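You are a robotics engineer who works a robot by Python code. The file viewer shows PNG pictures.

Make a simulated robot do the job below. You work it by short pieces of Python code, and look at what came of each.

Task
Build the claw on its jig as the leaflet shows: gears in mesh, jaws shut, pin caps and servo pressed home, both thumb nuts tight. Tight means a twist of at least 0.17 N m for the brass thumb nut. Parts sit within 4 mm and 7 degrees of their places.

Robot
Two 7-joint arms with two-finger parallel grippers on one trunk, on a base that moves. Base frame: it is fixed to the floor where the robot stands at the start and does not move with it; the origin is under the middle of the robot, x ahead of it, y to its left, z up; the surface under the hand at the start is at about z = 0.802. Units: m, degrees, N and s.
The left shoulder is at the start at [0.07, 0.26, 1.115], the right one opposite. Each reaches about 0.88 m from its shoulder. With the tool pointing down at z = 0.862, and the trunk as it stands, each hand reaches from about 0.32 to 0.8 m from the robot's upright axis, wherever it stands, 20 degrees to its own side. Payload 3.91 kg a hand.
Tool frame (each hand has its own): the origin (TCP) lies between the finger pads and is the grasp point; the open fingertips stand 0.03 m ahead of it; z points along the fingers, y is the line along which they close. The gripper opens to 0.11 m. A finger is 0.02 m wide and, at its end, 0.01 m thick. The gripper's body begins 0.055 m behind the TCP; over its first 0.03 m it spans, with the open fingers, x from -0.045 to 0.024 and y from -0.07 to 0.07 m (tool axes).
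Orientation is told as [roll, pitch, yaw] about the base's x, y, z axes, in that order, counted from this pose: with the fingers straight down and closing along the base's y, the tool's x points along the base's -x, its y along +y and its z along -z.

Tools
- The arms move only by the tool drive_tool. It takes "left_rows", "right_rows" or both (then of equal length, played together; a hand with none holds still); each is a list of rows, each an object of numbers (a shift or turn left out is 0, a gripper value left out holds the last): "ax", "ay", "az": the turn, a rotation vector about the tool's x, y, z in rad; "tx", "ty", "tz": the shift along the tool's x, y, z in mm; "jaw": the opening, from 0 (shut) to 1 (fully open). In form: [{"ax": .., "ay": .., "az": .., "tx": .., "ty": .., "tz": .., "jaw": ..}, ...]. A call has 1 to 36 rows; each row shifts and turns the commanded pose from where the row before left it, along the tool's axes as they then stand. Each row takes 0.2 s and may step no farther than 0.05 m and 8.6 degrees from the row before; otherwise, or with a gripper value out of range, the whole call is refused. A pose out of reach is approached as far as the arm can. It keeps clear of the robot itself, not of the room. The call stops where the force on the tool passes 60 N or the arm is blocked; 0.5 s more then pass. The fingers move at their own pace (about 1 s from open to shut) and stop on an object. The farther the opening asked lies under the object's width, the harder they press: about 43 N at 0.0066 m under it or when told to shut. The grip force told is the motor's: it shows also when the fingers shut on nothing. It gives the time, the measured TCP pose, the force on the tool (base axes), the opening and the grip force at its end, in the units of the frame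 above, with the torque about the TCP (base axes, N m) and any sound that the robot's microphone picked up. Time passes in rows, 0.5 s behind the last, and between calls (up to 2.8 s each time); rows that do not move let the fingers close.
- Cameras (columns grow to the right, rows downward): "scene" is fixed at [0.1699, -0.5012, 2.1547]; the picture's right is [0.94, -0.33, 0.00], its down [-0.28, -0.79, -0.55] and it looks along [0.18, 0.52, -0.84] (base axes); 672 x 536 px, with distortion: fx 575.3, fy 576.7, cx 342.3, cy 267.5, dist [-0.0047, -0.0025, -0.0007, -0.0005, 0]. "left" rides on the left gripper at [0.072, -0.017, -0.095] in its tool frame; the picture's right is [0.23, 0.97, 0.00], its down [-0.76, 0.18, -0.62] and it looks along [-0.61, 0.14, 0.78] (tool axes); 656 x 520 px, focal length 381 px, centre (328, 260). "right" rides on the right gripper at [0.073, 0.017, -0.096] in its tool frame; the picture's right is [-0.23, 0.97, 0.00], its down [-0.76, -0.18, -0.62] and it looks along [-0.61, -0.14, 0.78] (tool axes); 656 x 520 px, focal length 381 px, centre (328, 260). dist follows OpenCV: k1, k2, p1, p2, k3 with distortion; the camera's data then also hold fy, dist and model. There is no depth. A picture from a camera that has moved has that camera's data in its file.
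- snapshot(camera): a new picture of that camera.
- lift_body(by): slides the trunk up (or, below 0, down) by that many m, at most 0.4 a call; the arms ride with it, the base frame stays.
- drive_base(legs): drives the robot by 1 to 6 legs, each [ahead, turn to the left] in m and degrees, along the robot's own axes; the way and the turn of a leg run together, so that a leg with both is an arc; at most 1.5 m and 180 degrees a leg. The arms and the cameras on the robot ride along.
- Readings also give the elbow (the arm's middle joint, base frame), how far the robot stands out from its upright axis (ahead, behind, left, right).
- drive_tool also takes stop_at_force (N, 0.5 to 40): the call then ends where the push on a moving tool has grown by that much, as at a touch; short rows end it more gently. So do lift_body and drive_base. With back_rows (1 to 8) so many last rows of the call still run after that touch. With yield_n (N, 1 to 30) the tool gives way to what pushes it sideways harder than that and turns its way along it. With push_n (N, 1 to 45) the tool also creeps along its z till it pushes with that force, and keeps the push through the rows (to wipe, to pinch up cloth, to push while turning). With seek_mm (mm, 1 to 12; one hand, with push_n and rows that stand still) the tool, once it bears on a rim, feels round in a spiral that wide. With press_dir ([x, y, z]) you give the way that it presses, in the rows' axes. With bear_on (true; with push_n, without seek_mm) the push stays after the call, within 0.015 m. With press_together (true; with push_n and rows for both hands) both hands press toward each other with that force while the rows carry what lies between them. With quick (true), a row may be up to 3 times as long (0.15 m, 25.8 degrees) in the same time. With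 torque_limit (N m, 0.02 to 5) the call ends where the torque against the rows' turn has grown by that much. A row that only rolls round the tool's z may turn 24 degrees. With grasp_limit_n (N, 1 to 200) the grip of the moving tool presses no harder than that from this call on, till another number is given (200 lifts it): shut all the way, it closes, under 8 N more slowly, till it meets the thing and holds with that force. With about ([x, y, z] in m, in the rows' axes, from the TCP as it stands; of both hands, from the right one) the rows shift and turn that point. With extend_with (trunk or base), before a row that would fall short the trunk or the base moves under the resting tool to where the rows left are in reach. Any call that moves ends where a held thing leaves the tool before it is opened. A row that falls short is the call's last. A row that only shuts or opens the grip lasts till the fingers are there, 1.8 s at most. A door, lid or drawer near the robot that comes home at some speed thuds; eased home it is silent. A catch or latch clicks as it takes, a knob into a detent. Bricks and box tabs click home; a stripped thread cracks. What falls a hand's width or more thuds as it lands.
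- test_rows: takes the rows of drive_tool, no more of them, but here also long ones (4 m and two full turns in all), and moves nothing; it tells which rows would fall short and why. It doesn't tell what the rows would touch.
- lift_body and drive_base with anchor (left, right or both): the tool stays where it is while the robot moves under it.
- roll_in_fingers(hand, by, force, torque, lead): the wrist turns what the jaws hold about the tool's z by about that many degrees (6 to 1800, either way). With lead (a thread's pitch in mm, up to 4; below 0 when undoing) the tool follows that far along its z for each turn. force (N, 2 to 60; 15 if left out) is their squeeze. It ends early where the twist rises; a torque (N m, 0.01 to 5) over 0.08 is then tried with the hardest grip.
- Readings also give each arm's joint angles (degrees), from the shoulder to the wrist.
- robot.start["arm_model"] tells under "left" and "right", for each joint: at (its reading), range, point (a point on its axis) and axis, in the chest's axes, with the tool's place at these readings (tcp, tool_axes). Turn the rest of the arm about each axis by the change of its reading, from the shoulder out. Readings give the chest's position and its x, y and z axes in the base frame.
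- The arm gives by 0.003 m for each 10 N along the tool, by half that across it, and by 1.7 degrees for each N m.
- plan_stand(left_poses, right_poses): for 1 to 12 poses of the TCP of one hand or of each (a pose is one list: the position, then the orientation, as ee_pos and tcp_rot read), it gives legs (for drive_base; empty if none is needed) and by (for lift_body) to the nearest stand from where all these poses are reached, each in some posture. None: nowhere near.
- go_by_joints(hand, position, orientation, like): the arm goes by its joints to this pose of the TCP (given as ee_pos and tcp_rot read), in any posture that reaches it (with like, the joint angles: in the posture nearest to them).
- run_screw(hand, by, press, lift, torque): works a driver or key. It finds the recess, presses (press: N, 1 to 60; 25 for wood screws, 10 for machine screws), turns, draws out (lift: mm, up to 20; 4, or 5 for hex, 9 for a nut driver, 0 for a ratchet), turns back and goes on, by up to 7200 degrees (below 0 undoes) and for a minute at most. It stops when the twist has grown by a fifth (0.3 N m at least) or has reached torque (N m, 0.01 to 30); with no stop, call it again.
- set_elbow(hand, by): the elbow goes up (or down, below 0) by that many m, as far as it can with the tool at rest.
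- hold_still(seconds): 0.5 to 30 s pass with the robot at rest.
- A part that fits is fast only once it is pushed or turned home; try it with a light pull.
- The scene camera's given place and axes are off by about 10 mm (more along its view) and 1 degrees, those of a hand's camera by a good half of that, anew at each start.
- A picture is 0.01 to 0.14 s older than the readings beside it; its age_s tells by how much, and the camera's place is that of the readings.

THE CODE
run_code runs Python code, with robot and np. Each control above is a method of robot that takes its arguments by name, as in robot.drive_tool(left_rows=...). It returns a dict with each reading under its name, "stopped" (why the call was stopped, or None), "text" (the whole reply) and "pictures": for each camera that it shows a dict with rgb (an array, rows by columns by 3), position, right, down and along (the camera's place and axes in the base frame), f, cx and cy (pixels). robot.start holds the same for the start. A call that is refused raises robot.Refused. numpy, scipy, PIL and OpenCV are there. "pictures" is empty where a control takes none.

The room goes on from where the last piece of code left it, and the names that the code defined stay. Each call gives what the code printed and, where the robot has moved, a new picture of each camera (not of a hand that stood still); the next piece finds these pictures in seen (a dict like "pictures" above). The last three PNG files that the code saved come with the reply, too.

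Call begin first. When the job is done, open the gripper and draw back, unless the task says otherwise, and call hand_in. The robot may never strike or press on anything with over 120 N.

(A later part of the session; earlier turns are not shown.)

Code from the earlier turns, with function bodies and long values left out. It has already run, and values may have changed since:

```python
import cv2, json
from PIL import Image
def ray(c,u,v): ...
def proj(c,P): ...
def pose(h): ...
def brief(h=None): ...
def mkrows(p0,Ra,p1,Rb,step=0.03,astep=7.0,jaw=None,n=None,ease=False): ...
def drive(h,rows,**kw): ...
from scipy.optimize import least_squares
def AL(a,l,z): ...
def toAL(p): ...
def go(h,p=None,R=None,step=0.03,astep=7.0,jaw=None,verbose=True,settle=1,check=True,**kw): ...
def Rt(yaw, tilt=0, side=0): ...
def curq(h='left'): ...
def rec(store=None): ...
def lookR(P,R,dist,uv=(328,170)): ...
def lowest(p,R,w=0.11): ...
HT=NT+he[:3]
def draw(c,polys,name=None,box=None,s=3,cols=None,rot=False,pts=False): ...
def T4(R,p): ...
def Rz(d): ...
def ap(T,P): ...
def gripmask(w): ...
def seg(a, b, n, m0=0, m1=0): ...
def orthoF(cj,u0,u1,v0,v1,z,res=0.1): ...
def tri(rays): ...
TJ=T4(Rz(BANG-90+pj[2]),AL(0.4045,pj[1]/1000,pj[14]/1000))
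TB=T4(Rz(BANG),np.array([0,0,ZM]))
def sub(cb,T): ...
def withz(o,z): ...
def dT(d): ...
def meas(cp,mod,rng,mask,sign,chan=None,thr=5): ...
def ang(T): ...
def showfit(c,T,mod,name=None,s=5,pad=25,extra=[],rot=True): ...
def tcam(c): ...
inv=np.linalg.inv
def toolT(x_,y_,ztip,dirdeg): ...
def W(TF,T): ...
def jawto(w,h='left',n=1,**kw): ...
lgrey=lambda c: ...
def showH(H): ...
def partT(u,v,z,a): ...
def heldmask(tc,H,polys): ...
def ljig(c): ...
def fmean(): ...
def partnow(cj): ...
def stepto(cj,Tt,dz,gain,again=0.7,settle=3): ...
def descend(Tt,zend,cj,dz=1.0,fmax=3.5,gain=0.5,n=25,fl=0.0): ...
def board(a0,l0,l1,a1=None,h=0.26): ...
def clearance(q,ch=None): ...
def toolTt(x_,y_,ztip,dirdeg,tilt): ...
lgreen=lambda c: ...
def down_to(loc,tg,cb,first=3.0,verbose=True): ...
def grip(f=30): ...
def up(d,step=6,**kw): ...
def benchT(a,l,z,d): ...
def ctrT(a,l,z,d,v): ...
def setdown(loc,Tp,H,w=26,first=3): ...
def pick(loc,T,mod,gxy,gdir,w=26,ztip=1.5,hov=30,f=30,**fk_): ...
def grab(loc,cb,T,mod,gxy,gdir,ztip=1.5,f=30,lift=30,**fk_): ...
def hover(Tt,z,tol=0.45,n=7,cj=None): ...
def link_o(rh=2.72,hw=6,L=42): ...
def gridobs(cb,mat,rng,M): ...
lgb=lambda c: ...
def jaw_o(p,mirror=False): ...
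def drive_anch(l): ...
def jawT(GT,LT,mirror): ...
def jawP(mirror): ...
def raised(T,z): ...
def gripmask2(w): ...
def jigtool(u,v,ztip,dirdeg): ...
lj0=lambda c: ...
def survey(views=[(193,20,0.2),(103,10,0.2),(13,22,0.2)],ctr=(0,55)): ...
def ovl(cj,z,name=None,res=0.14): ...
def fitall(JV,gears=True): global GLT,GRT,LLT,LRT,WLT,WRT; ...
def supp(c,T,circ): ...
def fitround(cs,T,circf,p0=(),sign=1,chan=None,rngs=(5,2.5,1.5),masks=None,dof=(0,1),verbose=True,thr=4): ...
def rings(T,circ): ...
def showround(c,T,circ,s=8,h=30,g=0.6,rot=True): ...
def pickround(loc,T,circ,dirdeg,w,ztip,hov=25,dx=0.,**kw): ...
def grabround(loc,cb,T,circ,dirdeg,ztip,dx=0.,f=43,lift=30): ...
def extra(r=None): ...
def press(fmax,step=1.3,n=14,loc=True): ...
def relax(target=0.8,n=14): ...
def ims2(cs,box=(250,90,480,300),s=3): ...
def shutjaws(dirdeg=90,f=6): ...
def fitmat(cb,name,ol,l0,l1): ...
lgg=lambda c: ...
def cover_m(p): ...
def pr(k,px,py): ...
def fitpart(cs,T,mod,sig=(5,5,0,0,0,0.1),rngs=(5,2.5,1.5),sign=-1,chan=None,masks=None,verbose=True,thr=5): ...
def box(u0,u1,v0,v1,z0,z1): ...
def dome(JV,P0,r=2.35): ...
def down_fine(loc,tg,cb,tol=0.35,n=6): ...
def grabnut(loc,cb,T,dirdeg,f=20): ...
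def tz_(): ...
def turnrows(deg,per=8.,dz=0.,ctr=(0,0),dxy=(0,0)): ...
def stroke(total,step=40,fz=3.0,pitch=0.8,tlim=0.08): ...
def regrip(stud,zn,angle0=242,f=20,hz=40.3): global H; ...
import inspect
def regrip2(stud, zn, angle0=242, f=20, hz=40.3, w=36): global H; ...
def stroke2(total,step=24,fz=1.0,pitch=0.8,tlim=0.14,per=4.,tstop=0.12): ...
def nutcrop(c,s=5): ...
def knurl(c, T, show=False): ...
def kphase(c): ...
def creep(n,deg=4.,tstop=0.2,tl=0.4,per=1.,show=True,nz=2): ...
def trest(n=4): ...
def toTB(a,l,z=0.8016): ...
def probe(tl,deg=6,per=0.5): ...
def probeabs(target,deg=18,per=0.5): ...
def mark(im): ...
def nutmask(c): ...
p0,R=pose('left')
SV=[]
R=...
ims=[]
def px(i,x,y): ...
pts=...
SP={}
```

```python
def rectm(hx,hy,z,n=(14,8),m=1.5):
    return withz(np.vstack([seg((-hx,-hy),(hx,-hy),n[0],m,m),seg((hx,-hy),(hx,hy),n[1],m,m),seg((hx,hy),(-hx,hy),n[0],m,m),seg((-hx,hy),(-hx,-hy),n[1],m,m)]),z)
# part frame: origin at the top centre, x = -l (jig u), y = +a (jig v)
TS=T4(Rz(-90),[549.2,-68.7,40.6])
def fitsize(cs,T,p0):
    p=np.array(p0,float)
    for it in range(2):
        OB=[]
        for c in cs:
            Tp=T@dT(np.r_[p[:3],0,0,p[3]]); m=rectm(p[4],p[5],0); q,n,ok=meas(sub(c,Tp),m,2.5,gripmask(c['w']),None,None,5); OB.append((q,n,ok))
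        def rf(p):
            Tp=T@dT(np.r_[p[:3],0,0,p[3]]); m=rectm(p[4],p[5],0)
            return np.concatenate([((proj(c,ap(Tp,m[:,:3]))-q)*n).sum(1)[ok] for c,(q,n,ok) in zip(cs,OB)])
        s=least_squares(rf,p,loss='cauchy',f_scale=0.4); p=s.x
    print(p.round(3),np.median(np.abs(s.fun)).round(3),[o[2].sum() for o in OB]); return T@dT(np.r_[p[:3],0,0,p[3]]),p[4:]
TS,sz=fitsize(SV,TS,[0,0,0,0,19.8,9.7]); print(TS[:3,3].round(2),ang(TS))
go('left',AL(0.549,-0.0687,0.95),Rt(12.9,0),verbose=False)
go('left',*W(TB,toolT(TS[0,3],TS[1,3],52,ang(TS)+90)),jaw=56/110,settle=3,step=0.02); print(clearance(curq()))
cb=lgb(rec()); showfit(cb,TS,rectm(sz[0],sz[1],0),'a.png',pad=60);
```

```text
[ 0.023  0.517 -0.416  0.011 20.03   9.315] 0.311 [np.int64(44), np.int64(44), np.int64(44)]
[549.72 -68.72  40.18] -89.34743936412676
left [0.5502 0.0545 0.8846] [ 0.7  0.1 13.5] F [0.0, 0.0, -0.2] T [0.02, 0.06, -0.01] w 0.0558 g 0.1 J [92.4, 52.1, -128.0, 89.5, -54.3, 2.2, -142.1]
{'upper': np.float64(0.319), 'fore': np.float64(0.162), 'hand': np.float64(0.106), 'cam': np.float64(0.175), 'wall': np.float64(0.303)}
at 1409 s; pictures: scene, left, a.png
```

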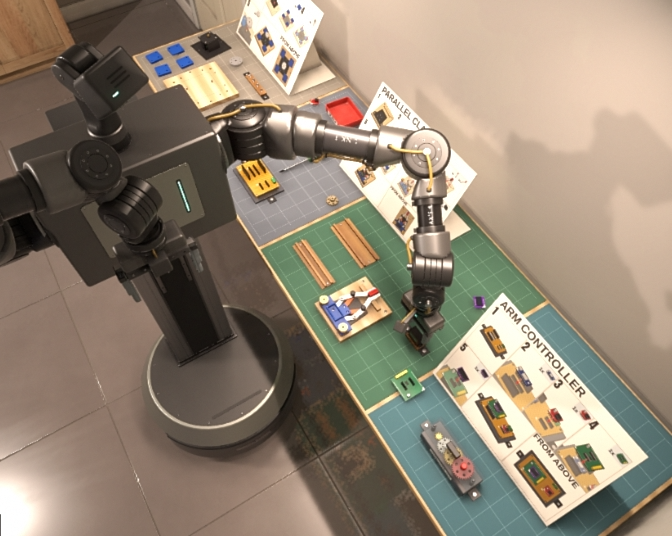

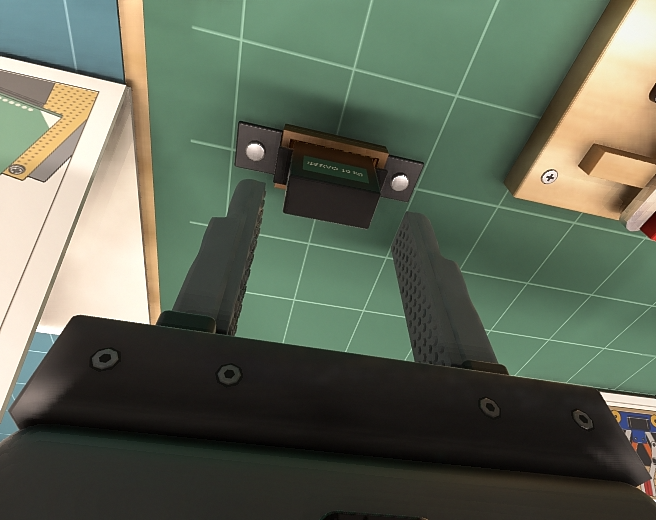

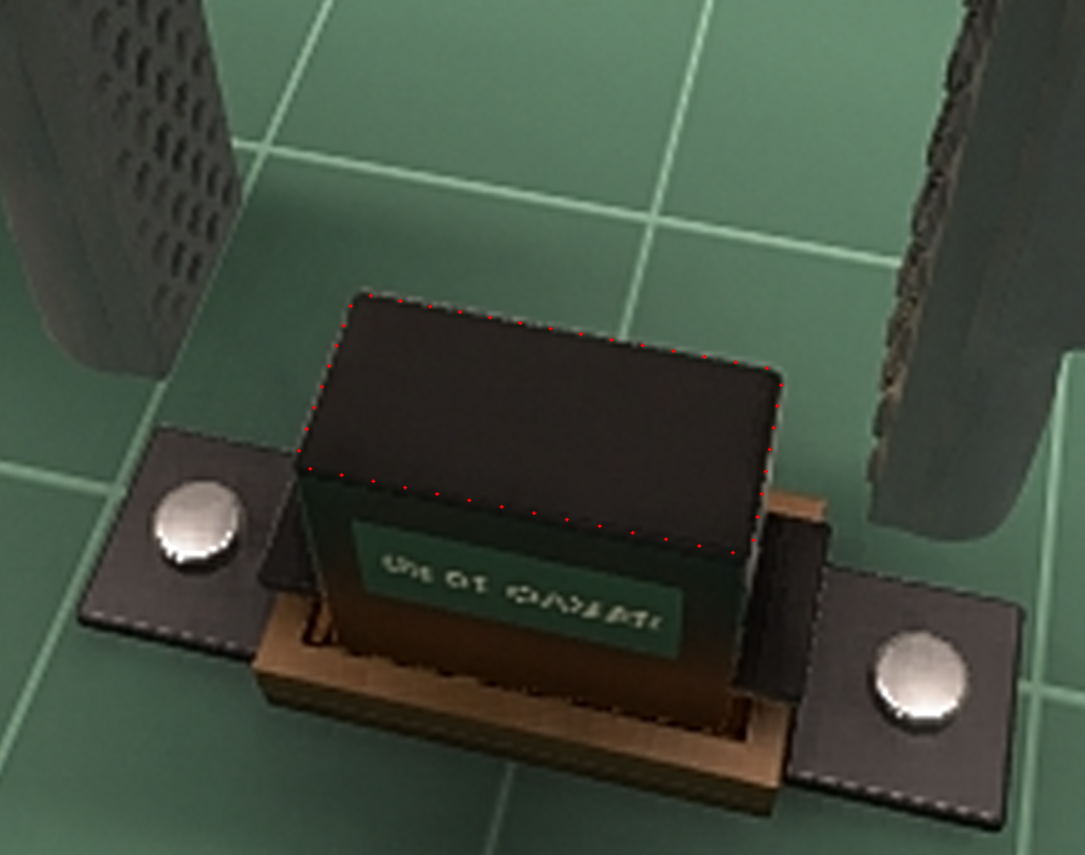

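```python
cb=down_fine(lgb,toolT(549.4,-68.7,22.5,0.3),cb,tol=0.5)
grip(40); cb=lgb(rec()); c0=cb
print(cb['T'][:3,3].round(2))
H=inv(cb['T'])@T4(Rz(-89.7),[549.4,-68.7,40.4]); showH(H); H[1,3]=0
for i in range(4):
    r=drive('left',[dict(tz=-2.)]*2+[{},{}],stop_at_force=12); print(fmean().round(1),extra())
    if r['stopped']: break
else: up(25,step=5)
brief('left'); c=rec(); tc=tcam(c)
im=draw(tc,[ap(H,rectm(20,10,0)[:,:3])],None,(240,120,420,280),6,pts=True,rot=True); Image.fromarray((255*(im/255.)**0.6).astype(np.uint8)).save('a.png')
```

```text
e [-0.45  1.19 -2.66] [-0.07 -0.02 -0.37] [-0.27, -0.18, -0.01]
  e [-0.17 -0.33 -0.38] [-0.08 -0.04 -0.34] [-0.4, -0.2, -0.23]
left [0.5514 0.0564 0.8544] [-0.3  0.2 13.1] F [-0.9, -0.4, 0.5] T [-0.01, -0.01, 0.02] w 0.0393 g 42.7 J [88.2, 51.4, -128.0, 87.0, -50.2, 0.7, -143.7]
[550.1  -68.69  52.63]
in tool [ 0.62  0.04 12.23] rot [-0.24 -0.34 -0.1 ]
[ 0.2 -0.2 -0.9] {}
[ 0.1  0.  -0.5] {}
[-0.1 -0.  -0.7] {}
[ 0.1  0.1 -1.2] {}
left [0.5511 0.0554 0.8951] [-0.3  0.1 13.1] F [0.5, -0.1, -0.5] T [0.04, -0.02, -0.04] w 0.0393 g 43.1 J [93.7, 53.5, -127.1, 91.5, -55.5, 1.3, -142.4]
at 1419 s; pictures: scene, left, a.png
```

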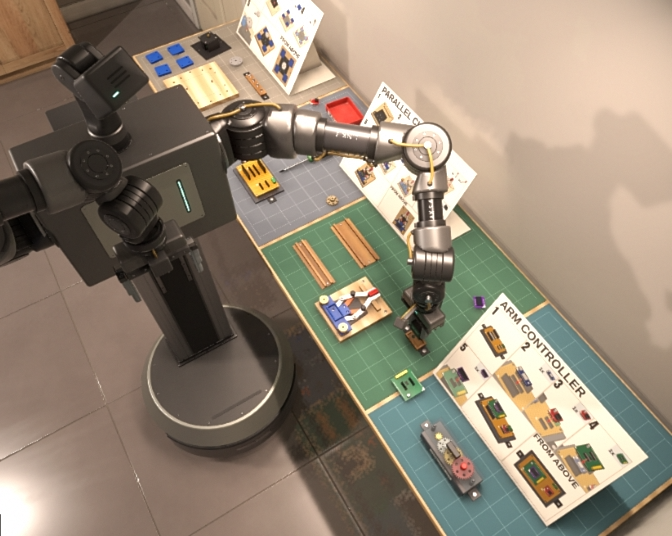

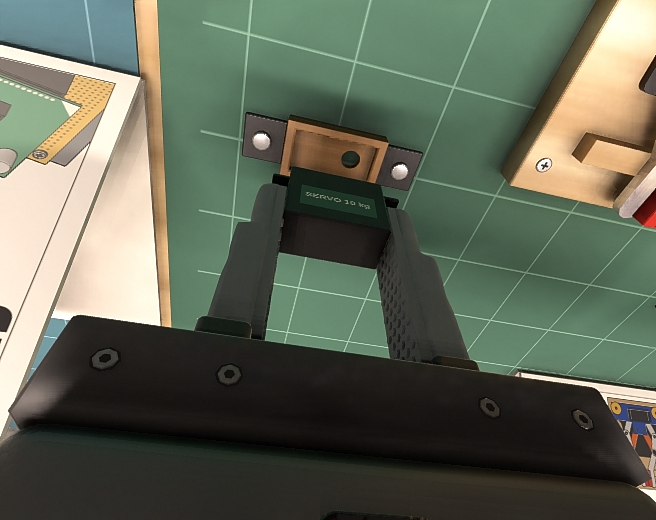

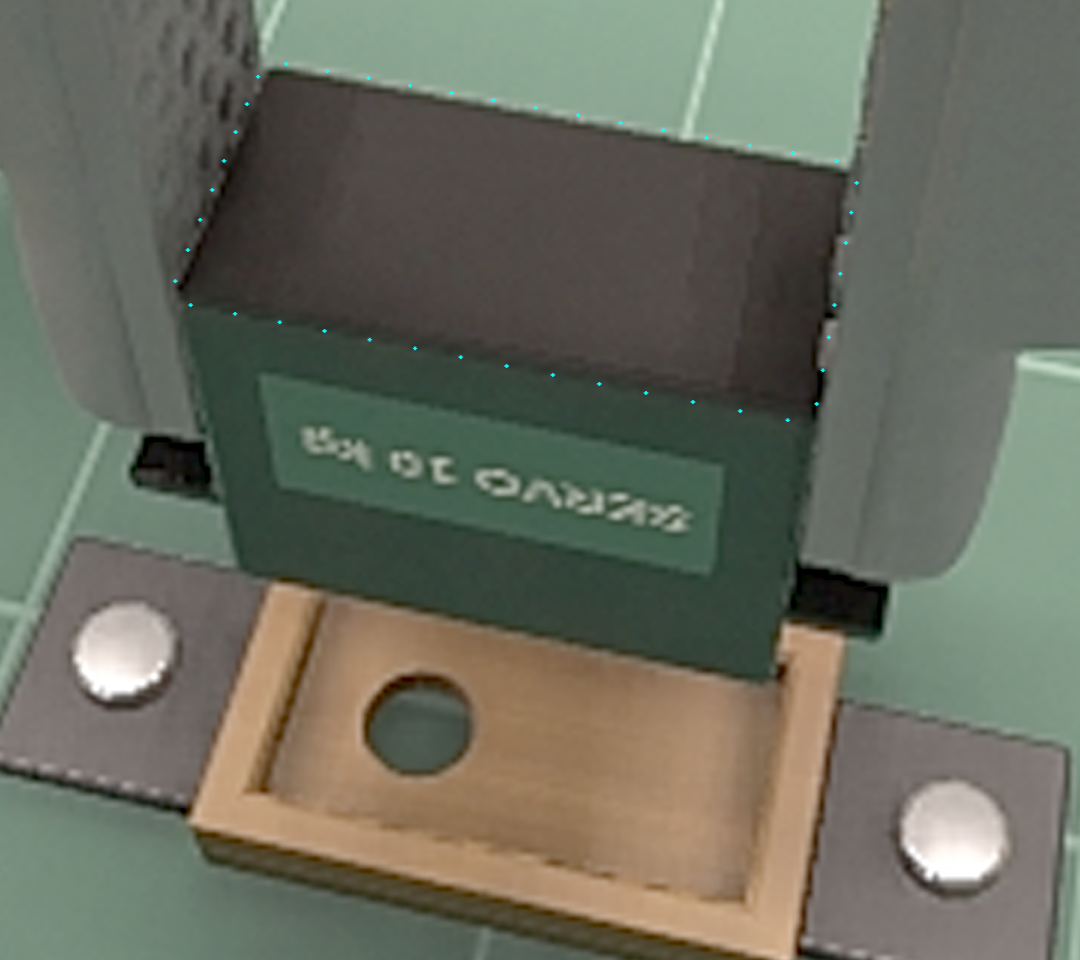

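```python
def hitplane(cp,x,y,axis,val):
    o,d=ray(cp,240+(1079-x)/6,120+(959-y)/6); t=(val-o[axis])/d[axis]; return o+t*d
cp=sub(tc,H)
for nm,q in dict(bl=(243,572),br=(776,683),bm=(500,627),tl=(182,297),tr=(818,418),fl=(135,485),fr=(880,636),lab1=(259,375),lab2=(723,466),lab3=(712,577),lab4=(280,488)).items():
    print(nm,hitplane(cp,*q,1,-10 if nm[0]!='f' else -9.3).round(2))
# same features in the picture before the lift
t0=tcam(c0['raw']); a=np.asarray(t0['rgb']).astype(float)[185:225,300:380].mean(-1); b=np.asarray(tc['rgb']).astype(float)[185:225,300:380].mean(-1)
print(cv2.phaseCorrelate(a,b,cv2.createHanningWindow(a.shape[::-1],cv2.CV_64F)))
```

```text
bl [-18.82 -10.   -34.34]
br [ 20.51 -10.   -34.26]
bm [  0.47 -10.   -34.53]
tl [-18.94 -10.     0.68]
tr [ 20.25 -10.     0.83]
fl [-26.11  -9.3  -25.82]
fr [ 26.81  -9.3  -25.58]
lab1 [-14.77 -10.    -6.61]
lab2 [ 15.05 -10.    -6.59]
lab3 [ 15.17 -10.   -20.84]
lab4 [-14.71 -10.   -20.69]
((-0.03478866429055927, 0.051782761422657586), 0.9863942336831311)
at 1419 s; pictures: none, as the robot has not moved
```

```python
HS=H.copy(); H=HS@T4(np.eye(3),[0,0,-35.6]); showH(H)
HM=heldmask(tc,H,[box(-28,28,-10.5,10.5,-5,36)])
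Tt=partT(-4.9,-0.15,11.55,-0.7)
p,R=pose('left'); go('left',[p[0],p[1],0.95],R,step=0.02,verbose=False)
p,R=W(TJ,raised(Tt,75)@inv(H)); print(toAL(p)); go('left',[p[0],p[1],0.95],R,step=0.02,settle=3)
cj=ljig(rec()); cj=hover(Tt,40,cj=cj)
def poly(P): return np.vstack([P,P[:1]])
def showpocket(cj,name,s=6,bx=(240,110,420,270)):
    P=partnow(cj); R_=lambda hx,hy,z: poly(np.array([[-hx,-hy,z],[hx,-hy,z],[hx,hy,z],[-hx,hy,z]]))
    c2=dict(cj); c2['rgb']=255*(np.asarray(cj['rgb'])/255.)**0.65
    return draw(c2,[ap(Tt,R_(23.5,13.05,8)),ap(Tt,R_(20.55,10.4,0)),ap(P,np.array([[-20,-10,35.6],[-20,-10,0],[20,-10,0],[20,-10,35.6]]))],name,bx,s,cols=[(255,255,0),(255,0,255),(0,255,255)],rot=True)
showpocket(cj,'a.png');
```

```text
in tool [ 0.41  0.15 47.83] rot [-0.24 -0.34 -0.1 ]
[0.405  0.0963 0.9443]
left [0.3716 0.1854 0.9495] [-0.2  0.5 12.1] F [-0.5, 0.0, -0.8] T [0.02, 0.01, 0.02] w 0.0393 g 42.3 J [95.2, 50.3, -122.0, 141.0, -68.4, -19.2, -95.1]
hover z 81.87 exy [1.21 1.15] ea [ 0.13 -0.06  0.02] F [-0.5  0.  -0.9] M [0.02, 0.01, 0.02]
hover z 41.44 exy [-1.53 -0.18] ea [-0.28  0.16 -0.03] F [ 0.1  0.1 -0.8] M [-0.03, 0.01, 0.0]
hover z 40.85 exy [-0.35  0.14] ea [-0.29  0.16 -0.  ] F [-0.4  0.5 -0.4] M [-0.01, -0.02, -0.01]
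at 1426 s; pictures: scene, left, a.png
```

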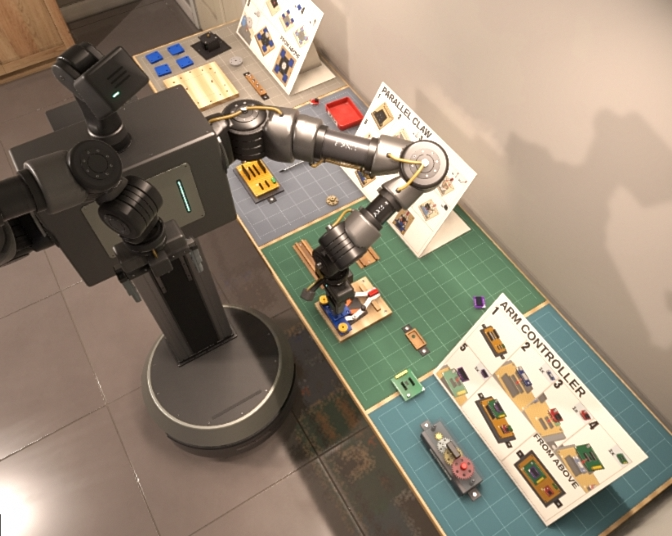

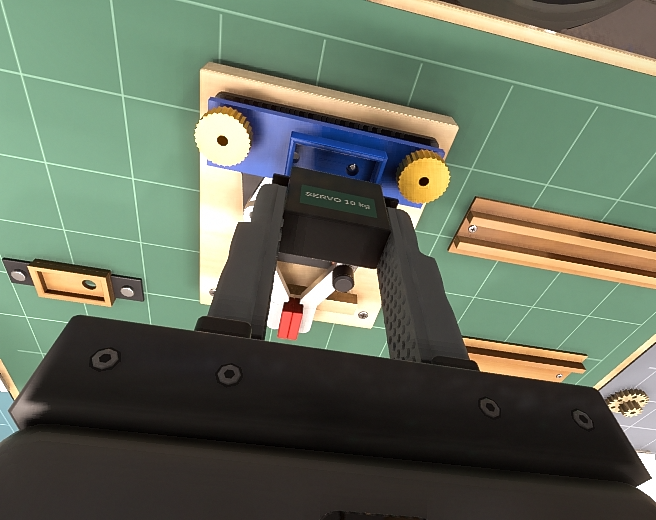

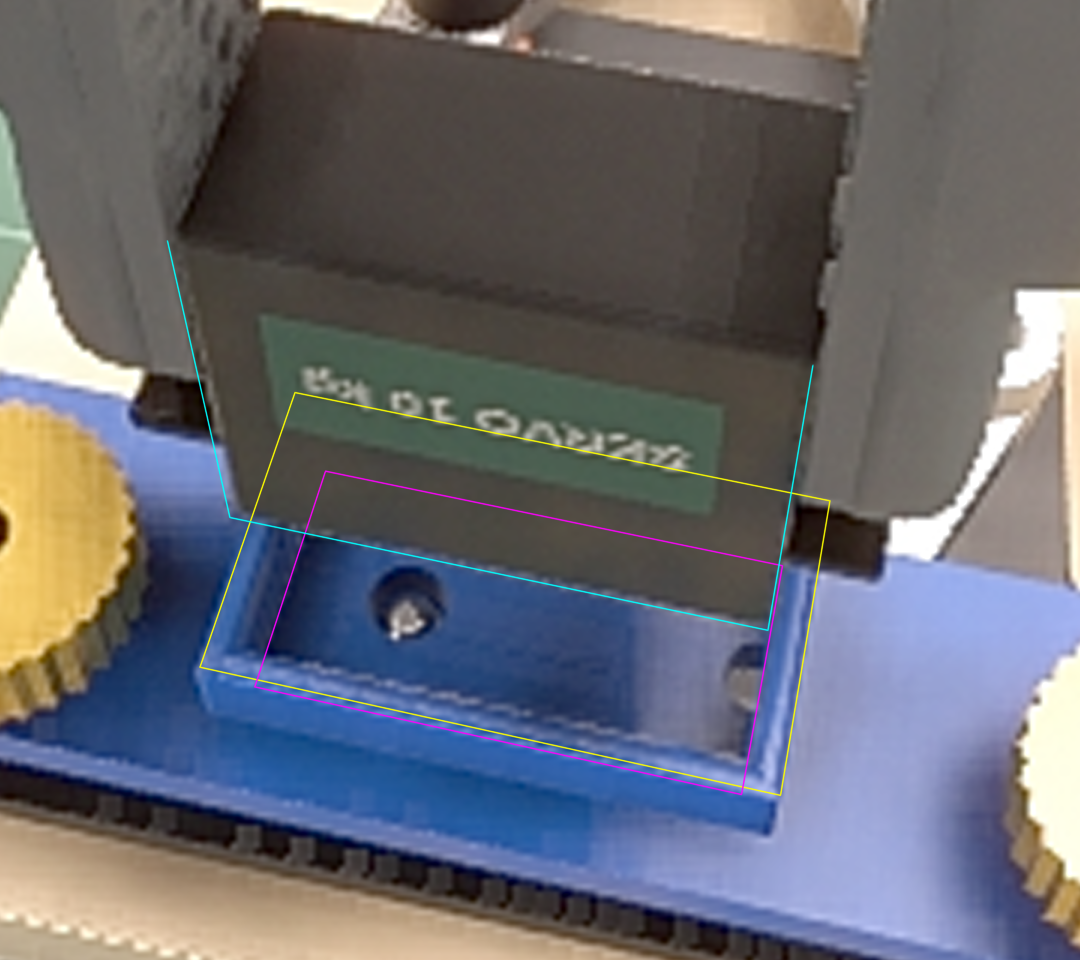

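```python
H=H@T4(np.eye(3),[0.35,0.1,0])
cj=hover(Tt,23.5,tol=0.35,cj=cj); showpocket(cj,'a.png')
cj=descend(Tt,11.55,cj,gain=0.3,fmax=4,dz=0.9); showpocket(cj,'b.png'); print(extra())
```

```text
hover z 40.85 exy [-0.7   0.04] ea [-0.29  0.16 -0.  ] F [-0.4  0.5 -0.4] M [-0.01, -0.02, -0.01]
hover z 26.68 exy [0.64 0.66] ea [ 0.14 -0.14 -0.02] F [-0.1  0.  -0.7] M [-0.02, 0.0, 0.0]
hover z 25.35 exy [-0.4   0.95] ea [ 0.14 -0.12 -0.01] F [ 0.   0.2 -0.6] M [0.0, 0.01, -0.01]
hover z 24.02 exy [-1.02 -0.01] ea [ 0.13 -0.13 -0.03] F [ 0.2 -0.  -0.6] M [0.0, -0.02, -0.03]
hover z 23.54 exy [ 0.38 -0.09] ea [ 0.13 -0.13 -0.01] F [ 0.1  0.2 -0.5] M [-0.04, 0.02, -0.04]
hover z 23.21 exy [-0.73  0.13] ea [-0.29  0.14 -0.01] F [ 0.1 -0.1 -0.7] M [-0.01, 0.03, -0.02]
hover z 23.21 exy [-0.69  0.15] ea [-0.27  0.13 -0.01] F [-0.4  0.1 -0.8] M [-0.01, 0.0, 0.0]
hover z 23.17 exy [-0.28  0.05] ea [ 0.17 -0.16 -0.02] F [ 0.3 -0.1 -0.9] M [-0.03, -0.02, 0.05]
down z 22.81 exy [-0.24 -0.27] ea [ 0.16 -0.14 -0.01] F [-0.   0.  -0.2] M [0.01, 0.01, 0.02]
down z 22.33 exy [-0.14  0.16] ea [-0.25  0.11 -0.  ] F [ 0.1  0.  -0.6] M [0.0, -0.01, -0.02]
down z 21.64 exy [ 0.47 -0.58] ea [-0.25  0.1  -0.02] F [ 0.1  0.1 -0.6] M [-0.01, 0.0, 0.04]
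down z 19.92 exy [0.89 0.07] ea [ 0.18 -0.18 -0.02] F [ 0.5 -0.2 -0.4] M [0.0, 0.03, 0.01]
down z 19.42 exy [ 0.38 -0.04] ea [ 0.19 -0.16  0.  ] F [-0.1  0.1 -0.4] M [-0.07, 0.02, 0.0]
down z 18.22 exy [0.22 0.4 ] ea [-0.26  0.11  0.01] F [ 0.3 -0.1 -0.5] M [-0.02, -0.05, 0.05]
down z 17.52 exy [-0.37 -0.21] ea [-0.2   0.09 -0.04] F [-0.4 -0.3 -0.6] M [0.02, -0.02, 0.0]
down z 16.16 exy [-0.38 -0.21] ea [ 0.25 -0.2  -0.04] F [ 0.1 -0.8 -0.3] M [-0.02, 0.03, 0.01]
down z 15.58 exy [-0.13  0.37] ea [ 0.07  0.47 -0.01] F [ 0.1  0.1 -0.3] M [0.0, 0.03, 0.01]
down z 14.36 exy [-0.42 -0.24] ea [-0.12  0.02 -0.06] F [-0.8 -0.8 -0.2] M [0.02, 0.01, 0.05]
down z 12.87 exy [-0.09  0.14] ea [-0.06  0.06 -0.03] F [-0.  -2.8 -1.4] M [-0.02, 0.07, 0.02]
down z 12.86 exy [-0.08  0.14] ea [-0.12  0.03 -0.03] F [-0.  -0.5  0. ] M [0.01, 0.09, -0.02]
down z 12.85 exy [-0.09  0.14] ea [-0.02 -0.03 -0.01] F [-0.3 -0.4  3.7] M [-0.06, -0.17, 0.03]
down z 12.85 exy [-0.08  0.13] ea [ 0.   -0.02 -0.02] F [ 0.5 -1.4  6.3] M [-0.04, -0.21, 0.02]
force
{}
at 1445 s; pictures: scene, left, a.png, b.png
```

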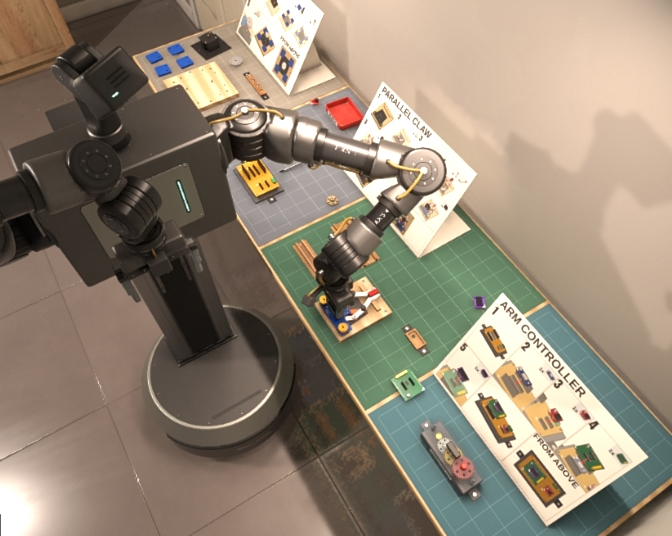

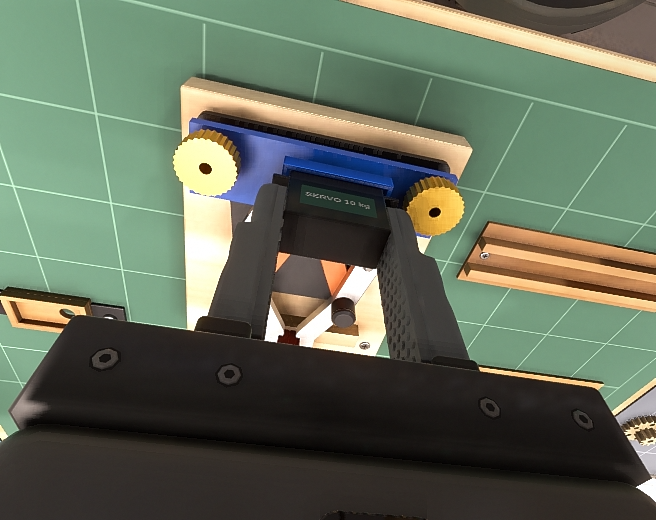

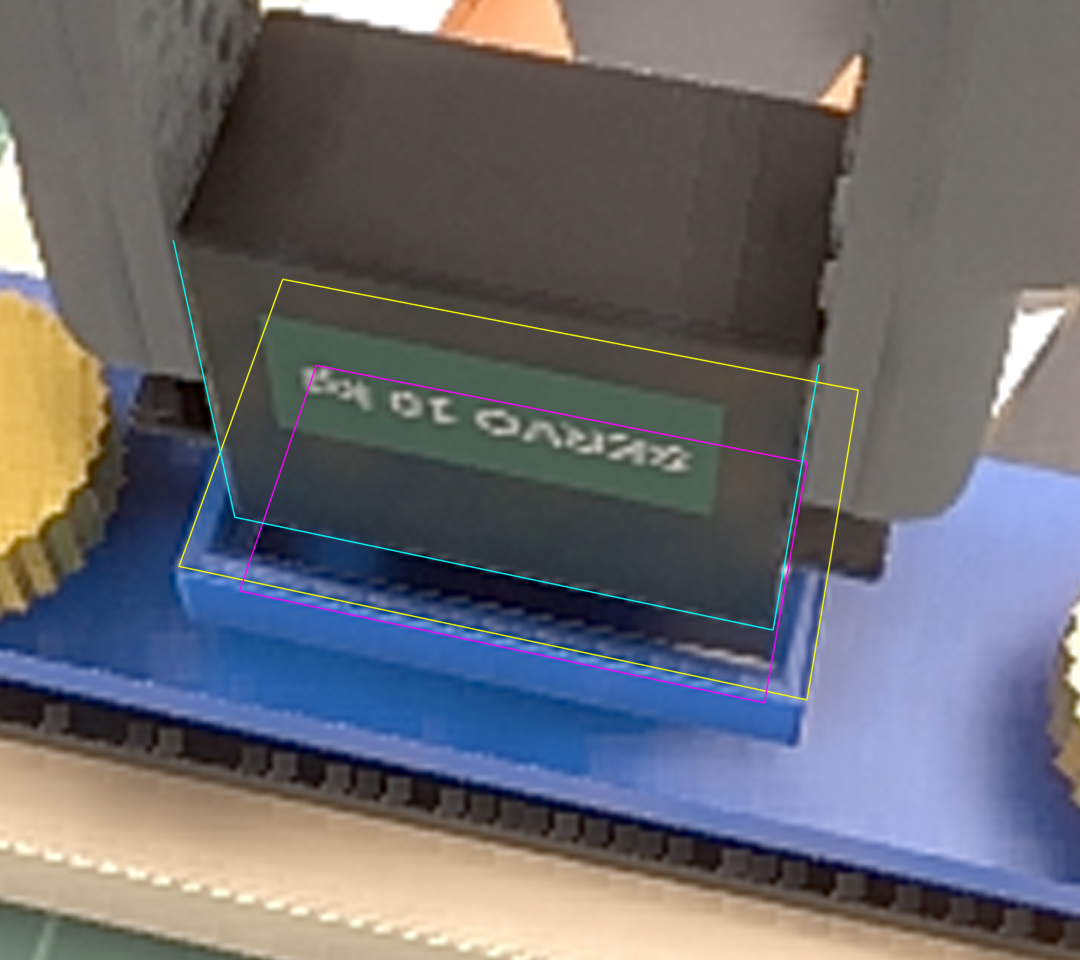

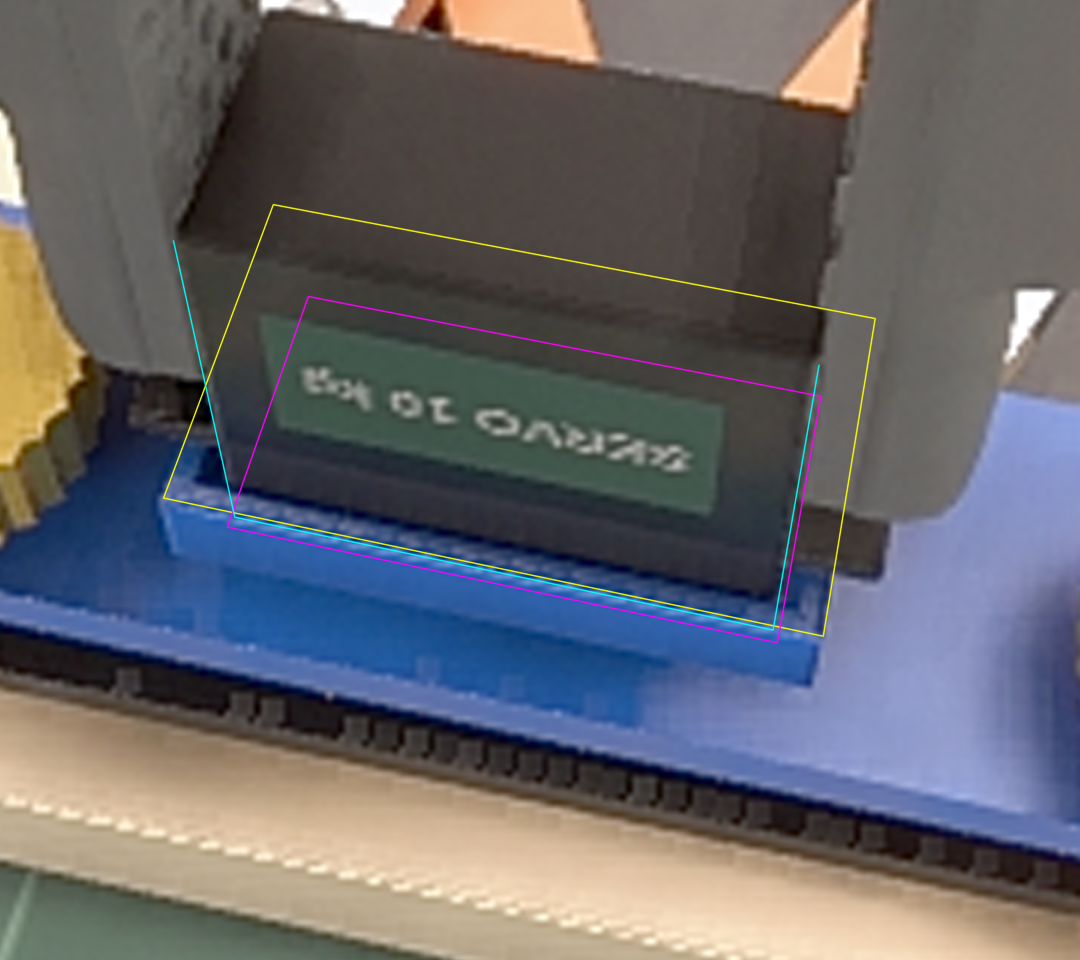

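```python
press(25,step=1.0,n=12); cj=ljig(rec()); showpocket(cj,'b.png'); brief('left')
```

```text
0 z 12.85 [-4.82 -0.29] F [-0.5 -1.2  6.3] {}
1 z 12.85 [-4.83 -0.29] F [1.9 1.1 9.4] {}
2 z 12.84 [-4.83 -0.3 ] F [ 1.4  3.  14.9] {}
3 z 12.84 [-4.83 -0.3 ] F [ 1.   0.9 16.5] {}
4 z 12.84 [-4.83 -0.3 ] F [ 1.5  0.5 17.1] {}
5 z 12.84 [-4.84 -0.31] F [ 1.4  1.1 20.1] {}
6 z 12.83 [-4.84 -0.31] F [ 1.6  1.4 22.8] {}
7 z 12.82 [-4.85 -0.32] F [ 1.6  1.9 25.8] {}
left [0.3719 0.1843 0.8826] [-0.2  0.4 12.1] F [2.1, 0.0, 25.2] T [0.15, -0.16, 0.02] w 0.0393 g 43.3 J [83.7, 49.6, -123.2, 131.2, -61.6, -27.3, -105.3]
at 1453 s; pictures: scene, b.png
```

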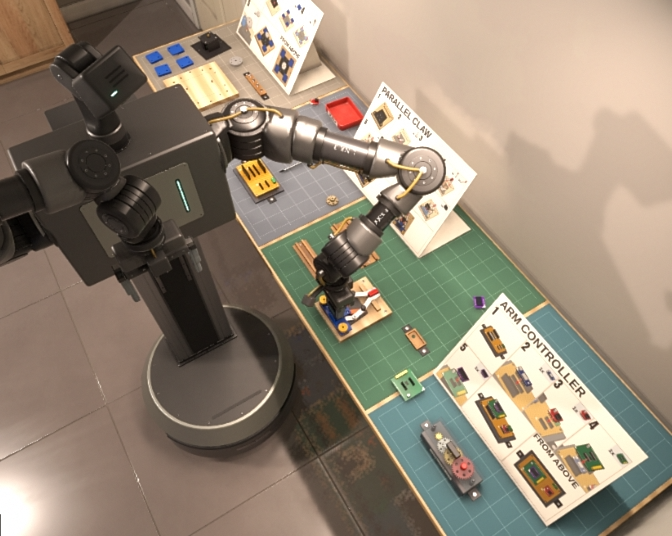

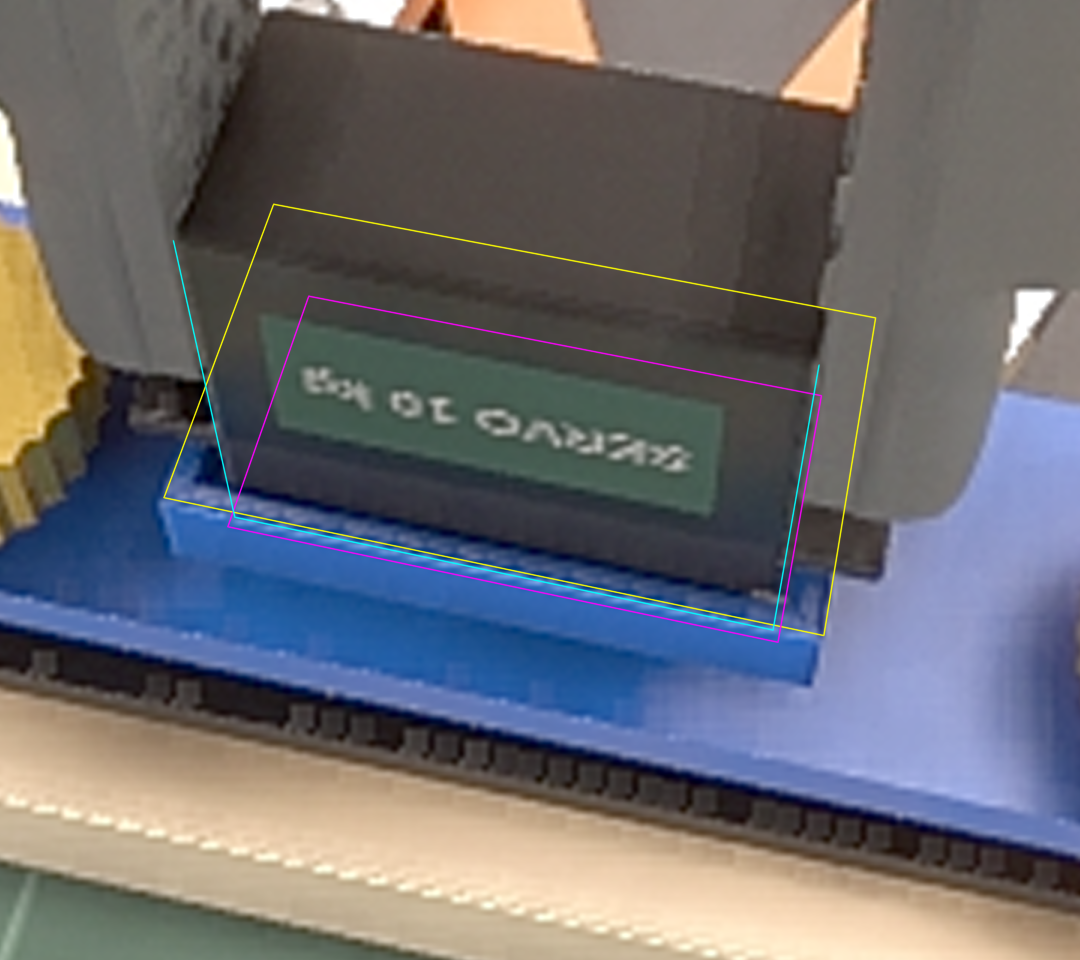

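```python
relax(0.8)
for i in range(6):
    r=drive('left',[dict(tz=-0.6),{},{},{}]); cj=ljig(rec()); P=partnow(cj); F=fmean(); print(i,P[:3,3].round(2),F.round(1),r['left_torque'],extra())
    if F[2]<-5 or P[2,3]>14: break
```

```text
relaxed [ 1.2 -2.5  0.3]
0 [-4.87 -0.31 12.84] [ 1.6 -2.7  0.4] [-0.12, -0.15, 0.0] {}
1 [-4.87 -0.31 12.84] [ 1.6 -2.9 -2.6] [-0.08, -0.13, 0.02] {}
2 [-4.88 -0.31 12.85] [ 1.4 -3.6 -5.2] [-0.09, -0.16, 0.0] {}
at 1460 s; pictures: scene
```

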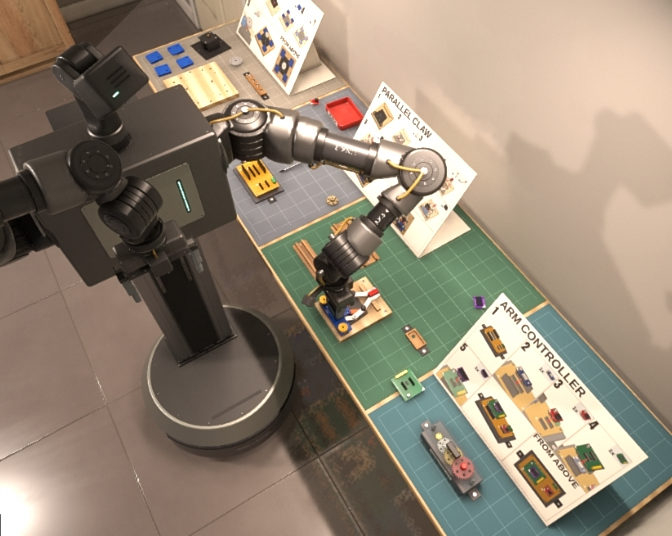

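```python
press(32,step=1.6,n=12)
relax(1.0)
jawto(50); print(extra(),fmean().round(1)); up(45,step=6); brief('left')
JV=survey(views=[(13,0,0.215),(13,22,0.225),(103,10,0.225),(193,20,0.225)],ctr=(0,30))
```

```text
0 z 12.84 [-4.87 -0.31] F [ 0.1 -2.1 -3. ] {}
1 z 12.83 [-4.87 -0.31] F [-1.3 -0.6  3.5] {}
2 z 12.83 [-4.88 -0.31] F [ 0.6 -0.7  8.7] {}
3 z 12.83 [-4.87 -0.32] F [-0.9  0.9 11.6] {}
4 z 12.82 [-4.88 -0.33] F [ 0.5  3.5 17.8] {}
5 z 12.82 [-4.88 -0.34] F [-0.1  4.  20.3] {}
6 z 12.82 [-4.88 -0.35] F [-0.   4.9 25.8] {}
7 z 12.81 [-4.88 -0.35] F [ 0.2  5.6 30.8] {}
8 z 12.8 [-4.88 -0.36] F [ 0.3  3.5 36.3] {}
relaxed [ 1.5 -2.7 -0.5]
{} [ 0.3 -1.3 -0. ]
left [0.3732 0.1855 0.9261] [-0.1  0.6 12.3] F [0.8, -0.2, 0.3] T [-0.02, 0.0, 0.05] w 0.0503 g 0.1 J [90.1, 50.8, -121.3, 137.7, -67.2, -22.6, -98.7]
at 1487 s; pictures: scene, left
```

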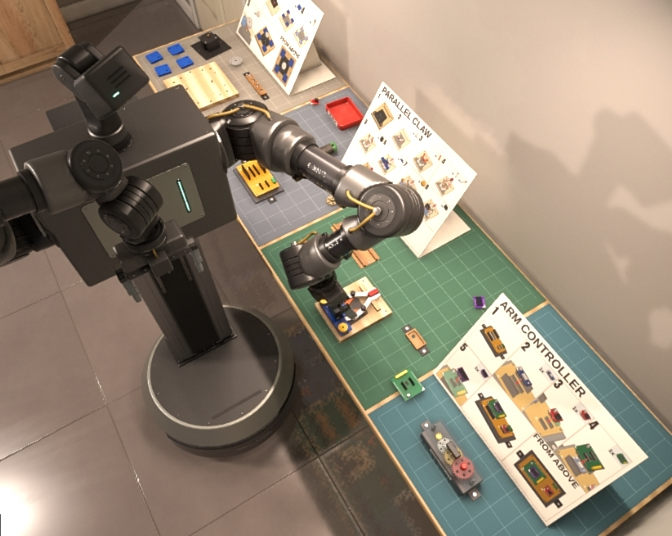

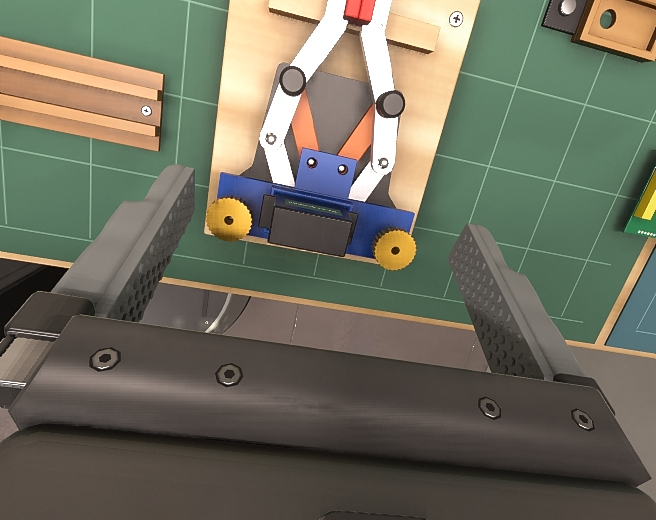

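```python
SVT,sz=fitsize(JV,T4(Rz(-0.7),[-4.9,-0.2,48.4]),[0,0,0,0,19.8,9.5]); print(SVT[:3,3].round(2),round(ang(SVT),2))
JW=[]
for yaw,tilt,dist in [(193,25,0.17),(103,5,0.19),(13,30,0.18)]:
    R=Rt(yaw,tilt); p=lookR(ap(TJ,[0,0.100,0.012]),R,dist,(328,150)); print(round(lowest(p,R),3),toAL(p).round(3))
```

```text
[-0.542 -0.471 -0.585  0.003 19.709  9.422] 0.227 [np.int64(41), np.int64(44), np.int64(43), np.int64(44)]
[-5.45 -0.66 47.82] -0.56
0.842 [0.466 0.085 0.874]
0.873 [0.5   0.108 0.904]
0.849 [0.548 0.096 0.88 ]
at 1487 s; pictures: none, as the robot has not moved
```

```python
p0,R=pose('left'); go('left',[p0[0],p0[1],0.96],R,verbose=False)
go('left',AL(0.47,0.09,0.96),Rt(103,0),verbose=False)
R=Rt(13,25); p=lookR(ap(TJ,[0,0.105,0.012]),R,0.2,(328,150)); print(lowest(p,R))
go('left',[p[0],p[1],0.95],Rt(13,0),verbose=False); go('left',p,R,settle=3,verbose=False,stop_at_force=10); print(clearance(curq()))
cj=lj0(rec()); JW=[cj]
im=orthoF(cj,-45,45,55,140,14,0.08); Image.fromarray(im).save('a.png')
fitall(JV+JW,gears=False)
Image.fromarray(np.hstack([ovl(JV[1],12,res=0.2),ovl(JV[3],12,res=0.2)])).save('b.png')
```

```text
0.8721471037180162
{'upper': np.float64(0.257), 'fore': np.float64(0.207), 'hand': np.float64(0.19), 'cam': np.float64(0.281), 'wall': np.float64(0.215)}
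fit d [-0.13  0.03  0.08] [0.33 1.42 0.06] n [148, 127, 133, 112, 136] med px 0.247
fit d [ 0.06  0.04 -0.07] [ 0.33 -0.9  -0.03] n [147, 142, 141, 124, 85] med px 0.214
WL [-32.76  37.96   6.2 ] -0.33 mid [-26.63  67.84   6.23] tip [-10.25 125.83   6.34]
WR [31.62 38.04  6.11] 0.25 mid [25.53 67.93  6.29] tip [  9.22 125.94   6.54]
at 1497 s; pictures: scene, left, a.png, b.png
```

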